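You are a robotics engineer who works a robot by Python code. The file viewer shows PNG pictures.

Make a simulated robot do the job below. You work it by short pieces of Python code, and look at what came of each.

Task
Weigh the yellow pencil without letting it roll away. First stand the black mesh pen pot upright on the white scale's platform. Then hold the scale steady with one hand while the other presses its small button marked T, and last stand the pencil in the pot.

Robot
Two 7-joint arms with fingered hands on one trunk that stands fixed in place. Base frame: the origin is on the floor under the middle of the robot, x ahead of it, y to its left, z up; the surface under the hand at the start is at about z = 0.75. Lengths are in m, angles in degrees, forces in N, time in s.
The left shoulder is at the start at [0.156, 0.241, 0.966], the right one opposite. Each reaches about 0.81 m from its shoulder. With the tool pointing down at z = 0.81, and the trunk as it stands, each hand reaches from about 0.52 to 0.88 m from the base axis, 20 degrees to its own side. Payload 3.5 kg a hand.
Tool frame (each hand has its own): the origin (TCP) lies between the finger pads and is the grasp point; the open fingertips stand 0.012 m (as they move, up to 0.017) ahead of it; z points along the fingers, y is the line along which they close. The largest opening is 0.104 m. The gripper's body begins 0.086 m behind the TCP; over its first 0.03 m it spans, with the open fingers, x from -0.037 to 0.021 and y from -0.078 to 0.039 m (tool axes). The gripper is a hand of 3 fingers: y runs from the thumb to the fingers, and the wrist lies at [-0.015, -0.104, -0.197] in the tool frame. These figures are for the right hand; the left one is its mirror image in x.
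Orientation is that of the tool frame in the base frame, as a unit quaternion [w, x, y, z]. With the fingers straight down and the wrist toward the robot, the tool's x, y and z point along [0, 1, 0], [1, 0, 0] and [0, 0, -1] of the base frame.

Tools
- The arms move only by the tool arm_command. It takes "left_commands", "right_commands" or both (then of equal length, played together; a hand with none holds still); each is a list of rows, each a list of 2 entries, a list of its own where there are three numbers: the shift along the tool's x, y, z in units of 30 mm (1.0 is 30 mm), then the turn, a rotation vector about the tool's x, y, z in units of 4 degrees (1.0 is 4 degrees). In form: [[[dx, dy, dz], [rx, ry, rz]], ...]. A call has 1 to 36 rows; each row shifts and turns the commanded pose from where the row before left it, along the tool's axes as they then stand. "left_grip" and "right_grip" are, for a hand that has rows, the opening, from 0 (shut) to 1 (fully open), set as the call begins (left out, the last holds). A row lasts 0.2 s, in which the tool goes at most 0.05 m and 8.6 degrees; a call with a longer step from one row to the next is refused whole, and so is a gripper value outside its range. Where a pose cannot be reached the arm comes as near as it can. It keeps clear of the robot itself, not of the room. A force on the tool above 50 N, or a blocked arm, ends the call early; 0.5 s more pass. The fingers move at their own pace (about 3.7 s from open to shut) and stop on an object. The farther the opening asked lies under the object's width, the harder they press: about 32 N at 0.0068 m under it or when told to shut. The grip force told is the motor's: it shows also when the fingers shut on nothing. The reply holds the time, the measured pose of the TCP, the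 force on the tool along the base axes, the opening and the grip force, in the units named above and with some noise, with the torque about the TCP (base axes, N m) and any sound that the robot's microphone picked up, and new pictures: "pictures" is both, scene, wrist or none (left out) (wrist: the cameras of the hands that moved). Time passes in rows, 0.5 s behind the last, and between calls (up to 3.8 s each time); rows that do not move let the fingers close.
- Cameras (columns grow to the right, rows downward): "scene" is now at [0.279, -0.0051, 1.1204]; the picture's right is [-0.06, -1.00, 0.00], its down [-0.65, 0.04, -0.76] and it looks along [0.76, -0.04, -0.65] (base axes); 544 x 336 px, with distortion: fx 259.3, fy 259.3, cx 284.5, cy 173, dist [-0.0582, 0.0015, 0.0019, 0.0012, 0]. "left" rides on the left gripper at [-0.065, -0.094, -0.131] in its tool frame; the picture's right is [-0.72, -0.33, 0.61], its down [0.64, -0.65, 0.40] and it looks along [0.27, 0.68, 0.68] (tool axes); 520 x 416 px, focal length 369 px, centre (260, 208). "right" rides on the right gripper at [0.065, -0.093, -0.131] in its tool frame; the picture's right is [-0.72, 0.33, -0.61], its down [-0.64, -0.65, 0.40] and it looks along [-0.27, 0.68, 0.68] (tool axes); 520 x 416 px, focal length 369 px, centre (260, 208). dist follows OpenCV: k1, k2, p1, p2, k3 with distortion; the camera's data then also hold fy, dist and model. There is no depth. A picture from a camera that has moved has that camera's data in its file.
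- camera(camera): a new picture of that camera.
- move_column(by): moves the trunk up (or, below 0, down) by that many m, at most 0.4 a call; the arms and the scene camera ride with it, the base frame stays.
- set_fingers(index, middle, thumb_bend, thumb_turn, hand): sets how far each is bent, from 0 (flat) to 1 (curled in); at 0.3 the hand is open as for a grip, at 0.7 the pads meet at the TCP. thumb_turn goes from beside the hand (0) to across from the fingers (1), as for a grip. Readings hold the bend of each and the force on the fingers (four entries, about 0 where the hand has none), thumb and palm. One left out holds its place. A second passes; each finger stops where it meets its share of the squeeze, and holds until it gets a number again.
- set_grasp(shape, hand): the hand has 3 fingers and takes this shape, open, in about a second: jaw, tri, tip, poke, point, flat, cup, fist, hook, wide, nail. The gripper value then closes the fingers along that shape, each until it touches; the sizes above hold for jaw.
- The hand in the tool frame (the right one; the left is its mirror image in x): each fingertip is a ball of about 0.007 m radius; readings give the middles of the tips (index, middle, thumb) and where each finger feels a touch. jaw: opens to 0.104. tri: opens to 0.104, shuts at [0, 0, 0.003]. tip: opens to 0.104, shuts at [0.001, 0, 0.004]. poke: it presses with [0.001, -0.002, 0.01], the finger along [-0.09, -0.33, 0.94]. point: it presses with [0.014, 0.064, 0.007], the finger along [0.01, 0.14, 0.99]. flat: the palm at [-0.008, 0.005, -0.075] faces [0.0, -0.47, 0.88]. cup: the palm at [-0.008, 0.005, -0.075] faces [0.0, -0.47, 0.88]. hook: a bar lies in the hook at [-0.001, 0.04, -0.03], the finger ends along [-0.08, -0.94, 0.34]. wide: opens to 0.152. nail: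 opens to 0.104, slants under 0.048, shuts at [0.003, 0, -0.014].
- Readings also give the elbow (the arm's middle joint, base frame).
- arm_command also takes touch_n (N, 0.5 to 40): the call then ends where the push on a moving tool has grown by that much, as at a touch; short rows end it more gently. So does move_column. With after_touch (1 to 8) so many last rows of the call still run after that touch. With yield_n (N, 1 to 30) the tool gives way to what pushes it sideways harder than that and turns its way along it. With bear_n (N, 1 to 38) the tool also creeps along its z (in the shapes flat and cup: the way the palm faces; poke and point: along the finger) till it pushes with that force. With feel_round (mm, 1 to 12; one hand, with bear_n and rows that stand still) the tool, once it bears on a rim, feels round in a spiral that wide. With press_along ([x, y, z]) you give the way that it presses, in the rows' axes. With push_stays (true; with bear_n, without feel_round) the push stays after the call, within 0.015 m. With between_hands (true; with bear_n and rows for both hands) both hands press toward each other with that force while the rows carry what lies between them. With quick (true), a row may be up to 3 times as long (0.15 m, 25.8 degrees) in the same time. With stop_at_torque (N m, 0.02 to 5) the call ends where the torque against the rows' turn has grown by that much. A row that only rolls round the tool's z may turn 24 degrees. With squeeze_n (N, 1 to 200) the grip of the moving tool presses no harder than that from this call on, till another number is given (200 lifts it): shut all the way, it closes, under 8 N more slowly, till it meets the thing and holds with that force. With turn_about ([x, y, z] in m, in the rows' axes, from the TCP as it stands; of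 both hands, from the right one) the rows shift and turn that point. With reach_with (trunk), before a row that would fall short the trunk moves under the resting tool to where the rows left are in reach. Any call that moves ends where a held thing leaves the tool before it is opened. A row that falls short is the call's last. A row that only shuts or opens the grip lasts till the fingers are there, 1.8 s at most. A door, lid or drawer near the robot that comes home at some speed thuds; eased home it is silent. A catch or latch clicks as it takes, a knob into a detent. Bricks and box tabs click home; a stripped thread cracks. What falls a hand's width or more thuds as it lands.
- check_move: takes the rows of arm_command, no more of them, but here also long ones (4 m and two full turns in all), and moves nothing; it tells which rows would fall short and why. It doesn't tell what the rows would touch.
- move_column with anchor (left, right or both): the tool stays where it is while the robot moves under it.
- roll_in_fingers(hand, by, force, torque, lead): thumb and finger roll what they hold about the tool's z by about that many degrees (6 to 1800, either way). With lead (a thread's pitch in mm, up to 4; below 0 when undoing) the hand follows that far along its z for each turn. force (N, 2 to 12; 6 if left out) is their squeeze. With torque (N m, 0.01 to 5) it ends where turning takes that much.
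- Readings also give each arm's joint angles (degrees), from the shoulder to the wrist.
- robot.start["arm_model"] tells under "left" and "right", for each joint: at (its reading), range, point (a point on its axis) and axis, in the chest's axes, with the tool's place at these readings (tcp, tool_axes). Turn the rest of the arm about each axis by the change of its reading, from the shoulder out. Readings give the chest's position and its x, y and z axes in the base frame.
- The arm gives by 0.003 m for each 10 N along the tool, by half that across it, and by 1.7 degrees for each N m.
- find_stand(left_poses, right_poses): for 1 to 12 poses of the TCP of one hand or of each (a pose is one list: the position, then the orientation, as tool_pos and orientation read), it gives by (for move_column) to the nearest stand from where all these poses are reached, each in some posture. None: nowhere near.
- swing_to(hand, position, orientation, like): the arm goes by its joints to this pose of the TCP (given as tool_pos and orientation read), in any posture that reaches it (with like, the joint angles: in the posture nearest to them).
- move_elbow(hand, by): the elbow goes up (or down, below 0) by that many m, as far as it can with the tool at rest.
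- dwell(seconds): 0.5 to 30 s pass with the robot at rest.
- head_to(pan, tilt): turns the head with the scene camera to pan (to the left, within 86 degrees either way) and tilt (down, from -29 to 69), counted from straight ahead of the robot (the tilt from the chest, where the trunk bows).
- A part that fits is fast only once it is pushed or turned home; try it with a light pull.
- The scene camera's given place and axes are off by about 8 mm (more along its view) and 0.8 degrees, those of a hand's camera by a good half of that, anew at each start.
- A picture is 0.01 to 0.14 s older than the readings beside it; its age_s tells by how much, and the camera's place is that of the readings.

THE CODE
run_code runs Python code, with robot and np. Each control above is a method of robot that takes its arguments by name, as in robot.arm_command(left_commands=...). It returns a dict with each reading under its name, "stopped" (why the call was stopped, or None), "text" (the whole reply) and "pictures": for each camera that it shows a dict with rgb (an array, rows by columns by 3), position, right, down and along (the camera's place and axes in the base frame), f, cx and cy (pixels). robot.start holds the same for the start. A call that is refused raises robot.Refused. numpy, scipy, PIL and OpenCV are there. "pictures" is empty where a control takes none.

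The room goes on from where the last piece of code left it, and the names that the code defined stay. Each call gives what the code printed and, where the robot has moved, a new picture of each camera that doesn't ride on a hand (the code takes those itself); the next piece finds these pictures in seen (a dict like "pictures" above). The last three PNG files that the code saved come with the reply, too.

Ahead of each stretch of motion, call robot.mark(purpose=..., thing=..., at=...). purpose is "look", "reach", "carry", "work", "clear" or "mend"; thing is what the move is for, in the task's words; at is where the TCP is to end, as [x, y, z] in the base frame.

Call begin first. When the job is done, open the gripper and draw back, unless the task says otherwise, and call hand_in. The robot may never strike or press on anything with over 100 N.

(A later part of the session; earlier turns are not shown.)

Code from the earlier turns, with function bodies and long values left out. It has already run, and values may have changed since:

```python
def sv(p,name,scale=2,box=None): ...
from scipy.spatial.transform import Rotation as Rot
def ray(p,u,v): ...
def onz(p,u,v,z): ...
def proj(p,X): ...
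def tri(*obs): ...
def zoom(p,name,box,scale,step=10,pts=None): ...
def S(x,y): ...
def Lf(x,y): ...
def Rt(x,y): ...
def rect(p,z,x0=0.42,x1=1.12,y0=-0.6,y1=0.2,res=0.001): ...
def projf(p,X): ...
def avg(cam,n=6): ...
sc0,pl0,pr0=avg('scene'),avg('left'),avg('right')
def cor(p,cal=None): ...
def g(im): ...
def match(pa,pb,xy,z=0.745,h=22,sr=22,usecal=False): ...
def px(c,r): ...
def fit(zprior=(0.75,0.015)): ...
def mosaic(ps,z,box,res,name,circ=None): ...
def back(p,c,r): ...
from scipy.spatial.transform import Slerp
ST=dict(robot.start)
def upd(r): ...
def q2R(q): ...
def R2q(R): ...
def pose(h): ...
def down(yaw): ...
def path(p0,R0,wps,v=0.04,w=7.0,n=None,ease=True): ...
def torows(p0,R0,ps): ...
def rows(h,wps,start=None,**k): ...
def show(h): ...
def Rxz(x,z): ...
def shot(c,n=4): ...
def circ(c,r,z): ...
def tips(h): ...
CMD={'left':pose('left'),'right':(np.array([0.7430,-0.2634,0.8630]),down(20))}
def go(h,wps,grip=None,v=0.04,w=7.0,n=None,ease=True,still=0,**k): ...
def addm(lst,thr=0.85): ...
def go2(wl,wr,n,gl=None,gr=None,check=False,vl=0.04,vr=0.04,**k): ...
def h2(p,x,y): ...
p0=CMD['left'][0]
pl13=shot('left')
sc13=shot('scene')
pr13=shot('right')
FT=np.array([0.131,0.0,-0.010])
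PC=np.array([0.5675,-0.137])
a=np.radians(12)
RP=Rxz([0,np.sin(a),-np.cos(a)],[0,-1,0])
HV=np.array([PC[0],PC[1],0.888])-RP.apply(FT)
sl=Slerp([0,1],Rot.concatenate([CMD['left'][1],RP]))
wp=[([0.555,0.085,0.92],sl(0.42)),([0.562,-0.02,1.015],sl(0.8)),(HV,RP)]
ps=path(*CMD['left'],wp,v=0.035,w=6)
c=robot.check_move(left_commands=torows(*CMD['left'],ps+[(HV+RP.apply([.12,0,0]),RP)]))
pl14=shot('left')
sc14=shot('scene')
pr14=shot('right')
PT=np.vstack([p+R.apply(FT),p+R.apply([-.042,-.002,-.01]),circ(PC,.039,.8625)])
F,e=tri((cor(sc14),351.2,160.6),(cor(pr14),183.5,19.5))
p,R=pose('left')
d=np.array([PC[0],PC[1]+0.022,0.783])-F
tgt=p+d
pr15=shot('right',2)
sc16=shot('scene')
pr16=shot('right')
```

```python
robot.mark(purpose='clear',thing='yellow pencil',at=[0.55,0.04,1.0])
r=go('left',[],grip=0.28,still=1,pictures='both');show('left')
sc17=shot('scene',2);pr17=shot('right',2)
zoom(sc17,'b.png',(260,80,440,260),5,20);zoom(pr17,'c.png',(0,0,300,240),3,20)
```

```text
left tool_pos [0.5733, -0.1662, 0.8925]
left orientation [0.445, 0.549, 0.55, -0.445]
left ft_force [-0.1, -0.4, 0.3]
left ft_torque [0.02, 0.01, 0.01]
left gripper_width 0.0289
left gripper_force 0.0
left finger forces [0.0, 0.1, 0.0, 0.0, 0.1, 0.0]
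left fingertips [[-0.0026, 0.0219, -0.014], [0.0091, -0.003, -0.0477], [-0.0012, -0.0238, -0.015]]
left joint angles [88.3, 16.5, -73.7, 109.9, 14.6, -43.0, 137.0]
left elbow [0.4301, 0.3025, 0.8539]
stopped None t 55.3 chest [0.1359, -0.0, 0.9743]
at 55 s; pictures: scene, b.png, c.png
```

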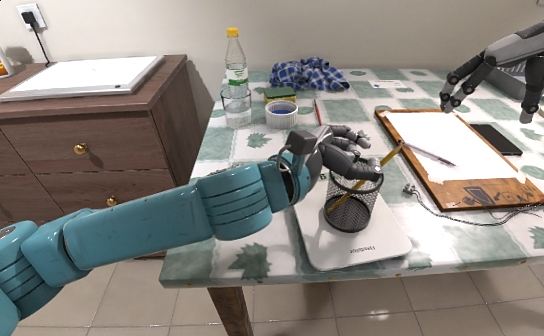

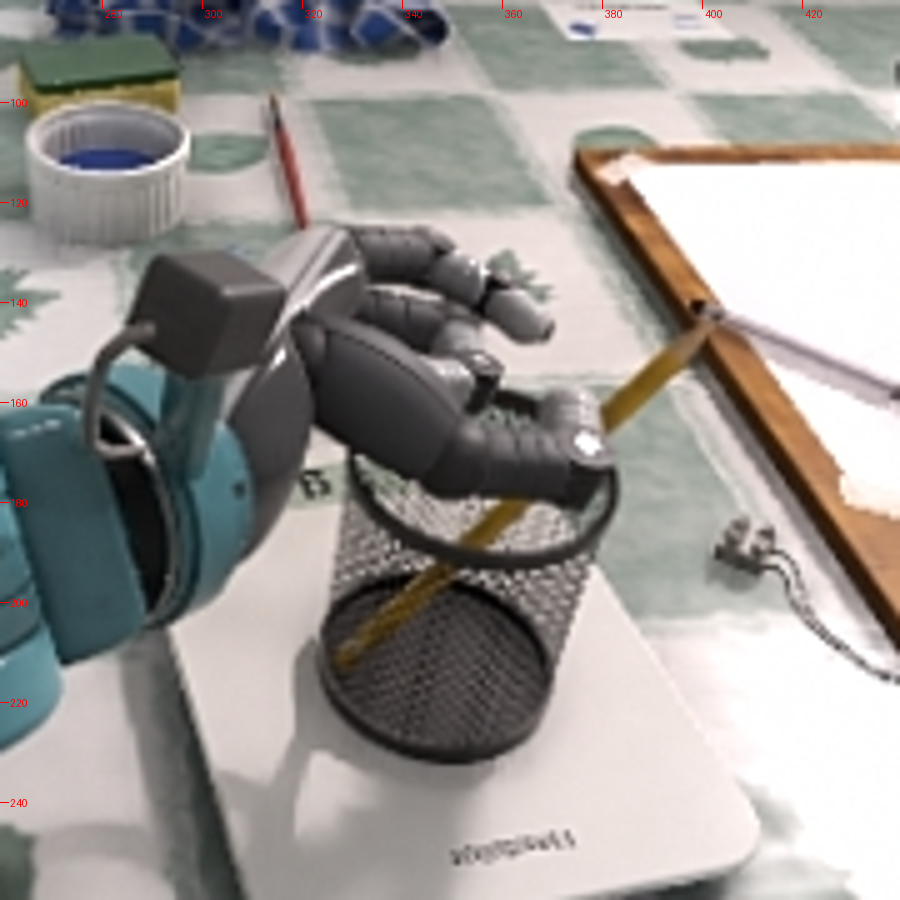

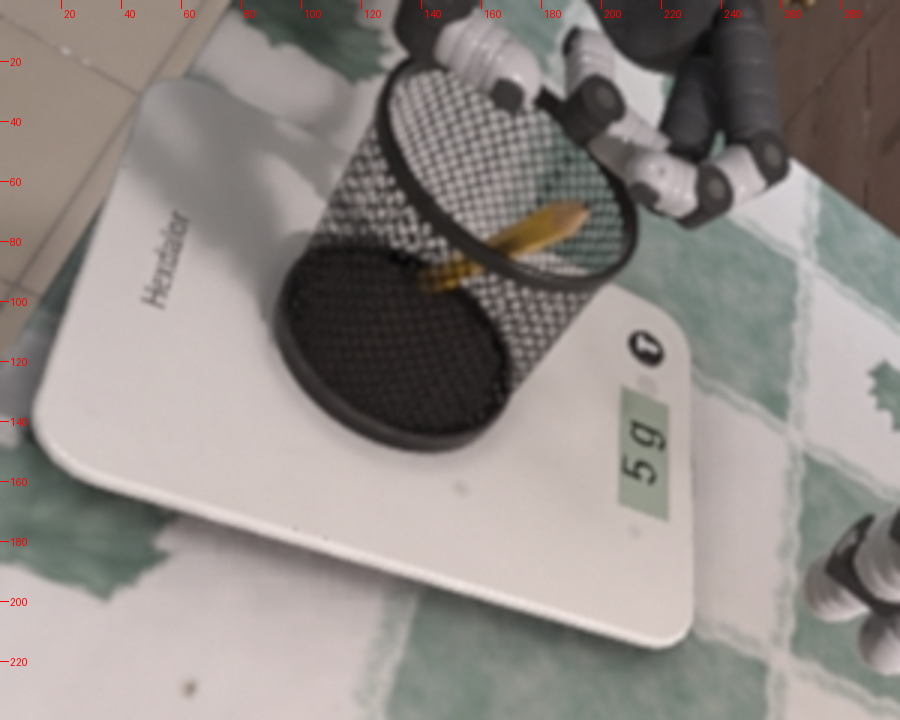

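```python
p0,R0=CMD['left']
sl=Slerp([0,1],Rot.concatenate([R0,down(-60)]))
wp=[(p0+[0,0.04,0.045],R0),([0.56,0.07,0.99],sl(0.4))]
c=robot.check_move(left_commands=rows('left',wp,start=CMD['left']));print(c['text'])
assert 'every row is in reach' in c['text']
robot.mark(purpose='clear',thing='yellow pencil',at=[0.56,0.07,0.99])
r=go('left',wp,grip=1.0,n=12,pictures='both');show('left');print(r['text'][-120:])
sc18=shot('scene');pr18=shot('right')
sv(sc18,'a.png');sv(sc0,'b.png');zoom(pr18,'c.png',(0,0,300,240),3,20)
```

```text
every row is in reach
left fingertips at the last pose, as now bent (base frame): [[0.582, 0.071, 1.005], [0.57, 0.112, 1.015], [0.542, 0.09, 0.997]]
left tool_pos [0.5597, 0.0704, 0.9899]
left orientation [0.29, 0.783, 0.47, -0.286]
left ft_force [-0.4, 0.0, 0.3]
left ft_torque [-0.02, -0.01, 0.0]
left gripper_width 0.1038
left gripper_force 0.0
left finger forces [0.1, 0.0, 0.0, 0.0, 0.0, 0.1]
left fingertips [[0.0008, 0.0583, 0.0032], [0.0087, -0.0041, -0.0471], [-0.0003, -0.0602, 0.0021]]
left joint angles [123.2, 55.7, -78.9, 111.7, 110.6, -41.5, 45.2]
left elbow [0.345, 0.4732, 1.0097]
stopped None t 58.1 chest [0.1376, -0.0007, 0.9733]
.0007, 0.9733]
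chest axes: [[0.9243, 0.0, -0.3816], [0.0, 1.0, 0.0], [0.3816, 0.0, 0.9243]]
head pan, tilt: [-3.1, 40.7]
at 58 s; pictures: scene, a.png, b.png, c.png
```

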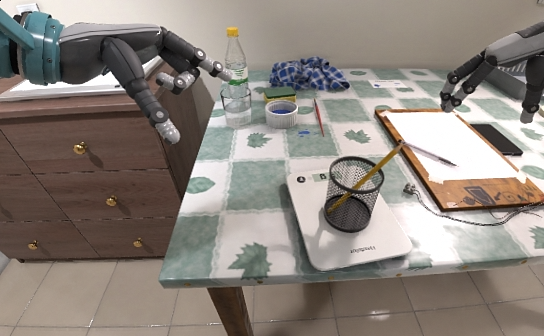

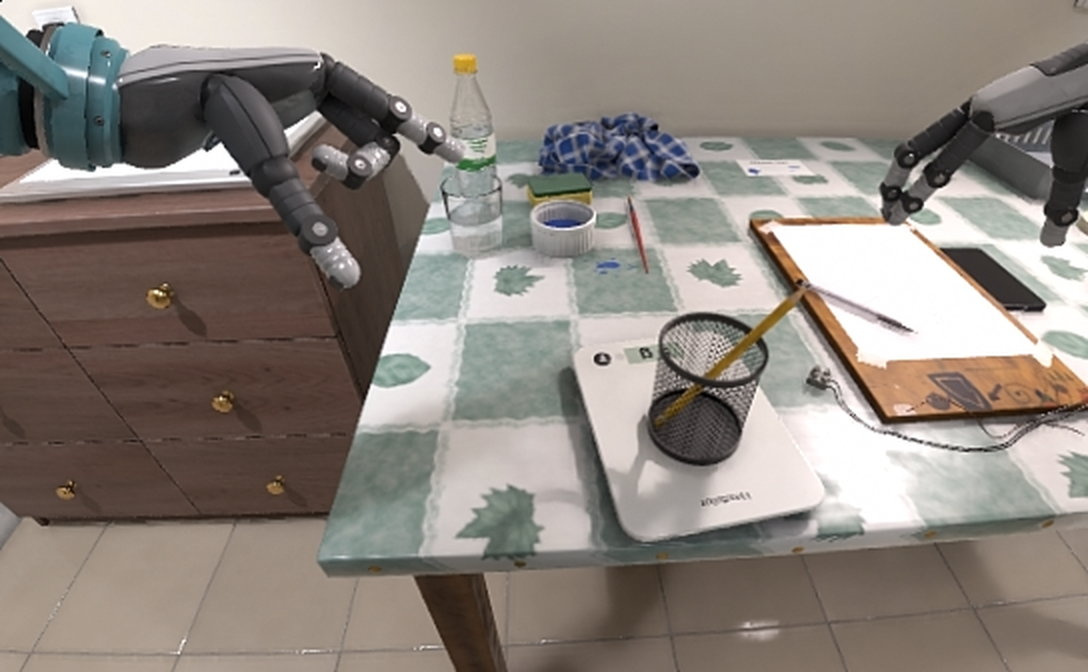

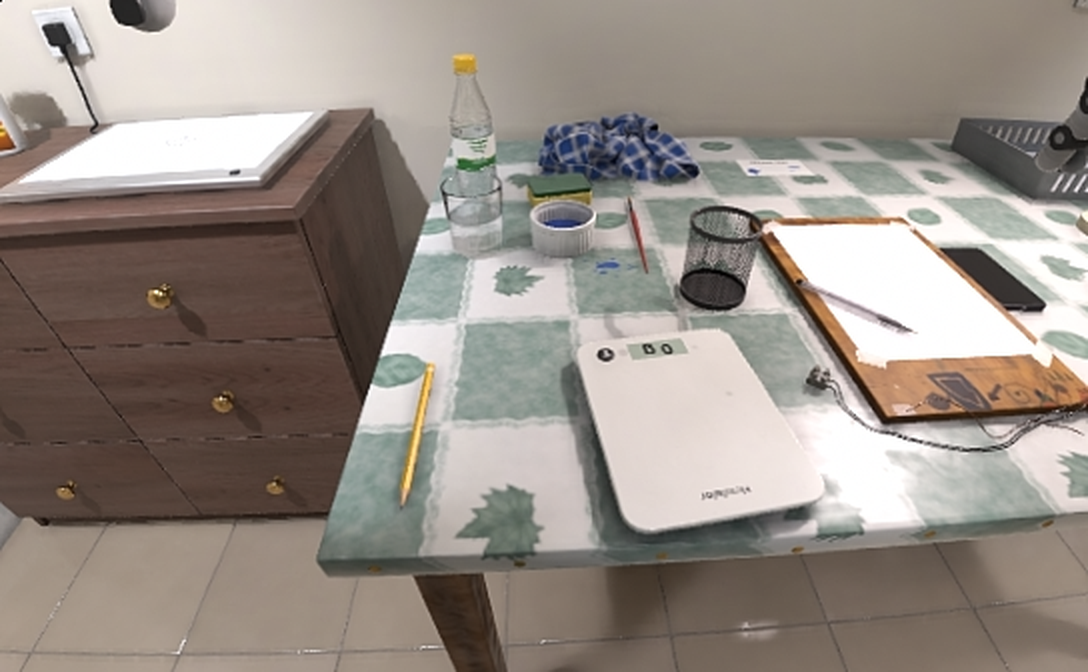

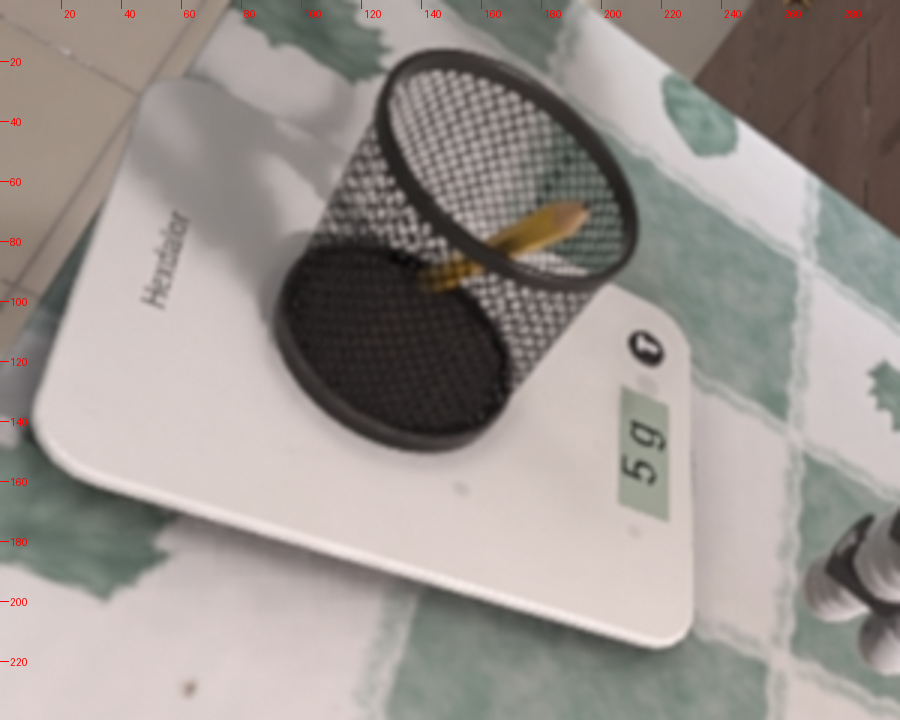

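Request:
hand_in()

```text
Handed in.
```

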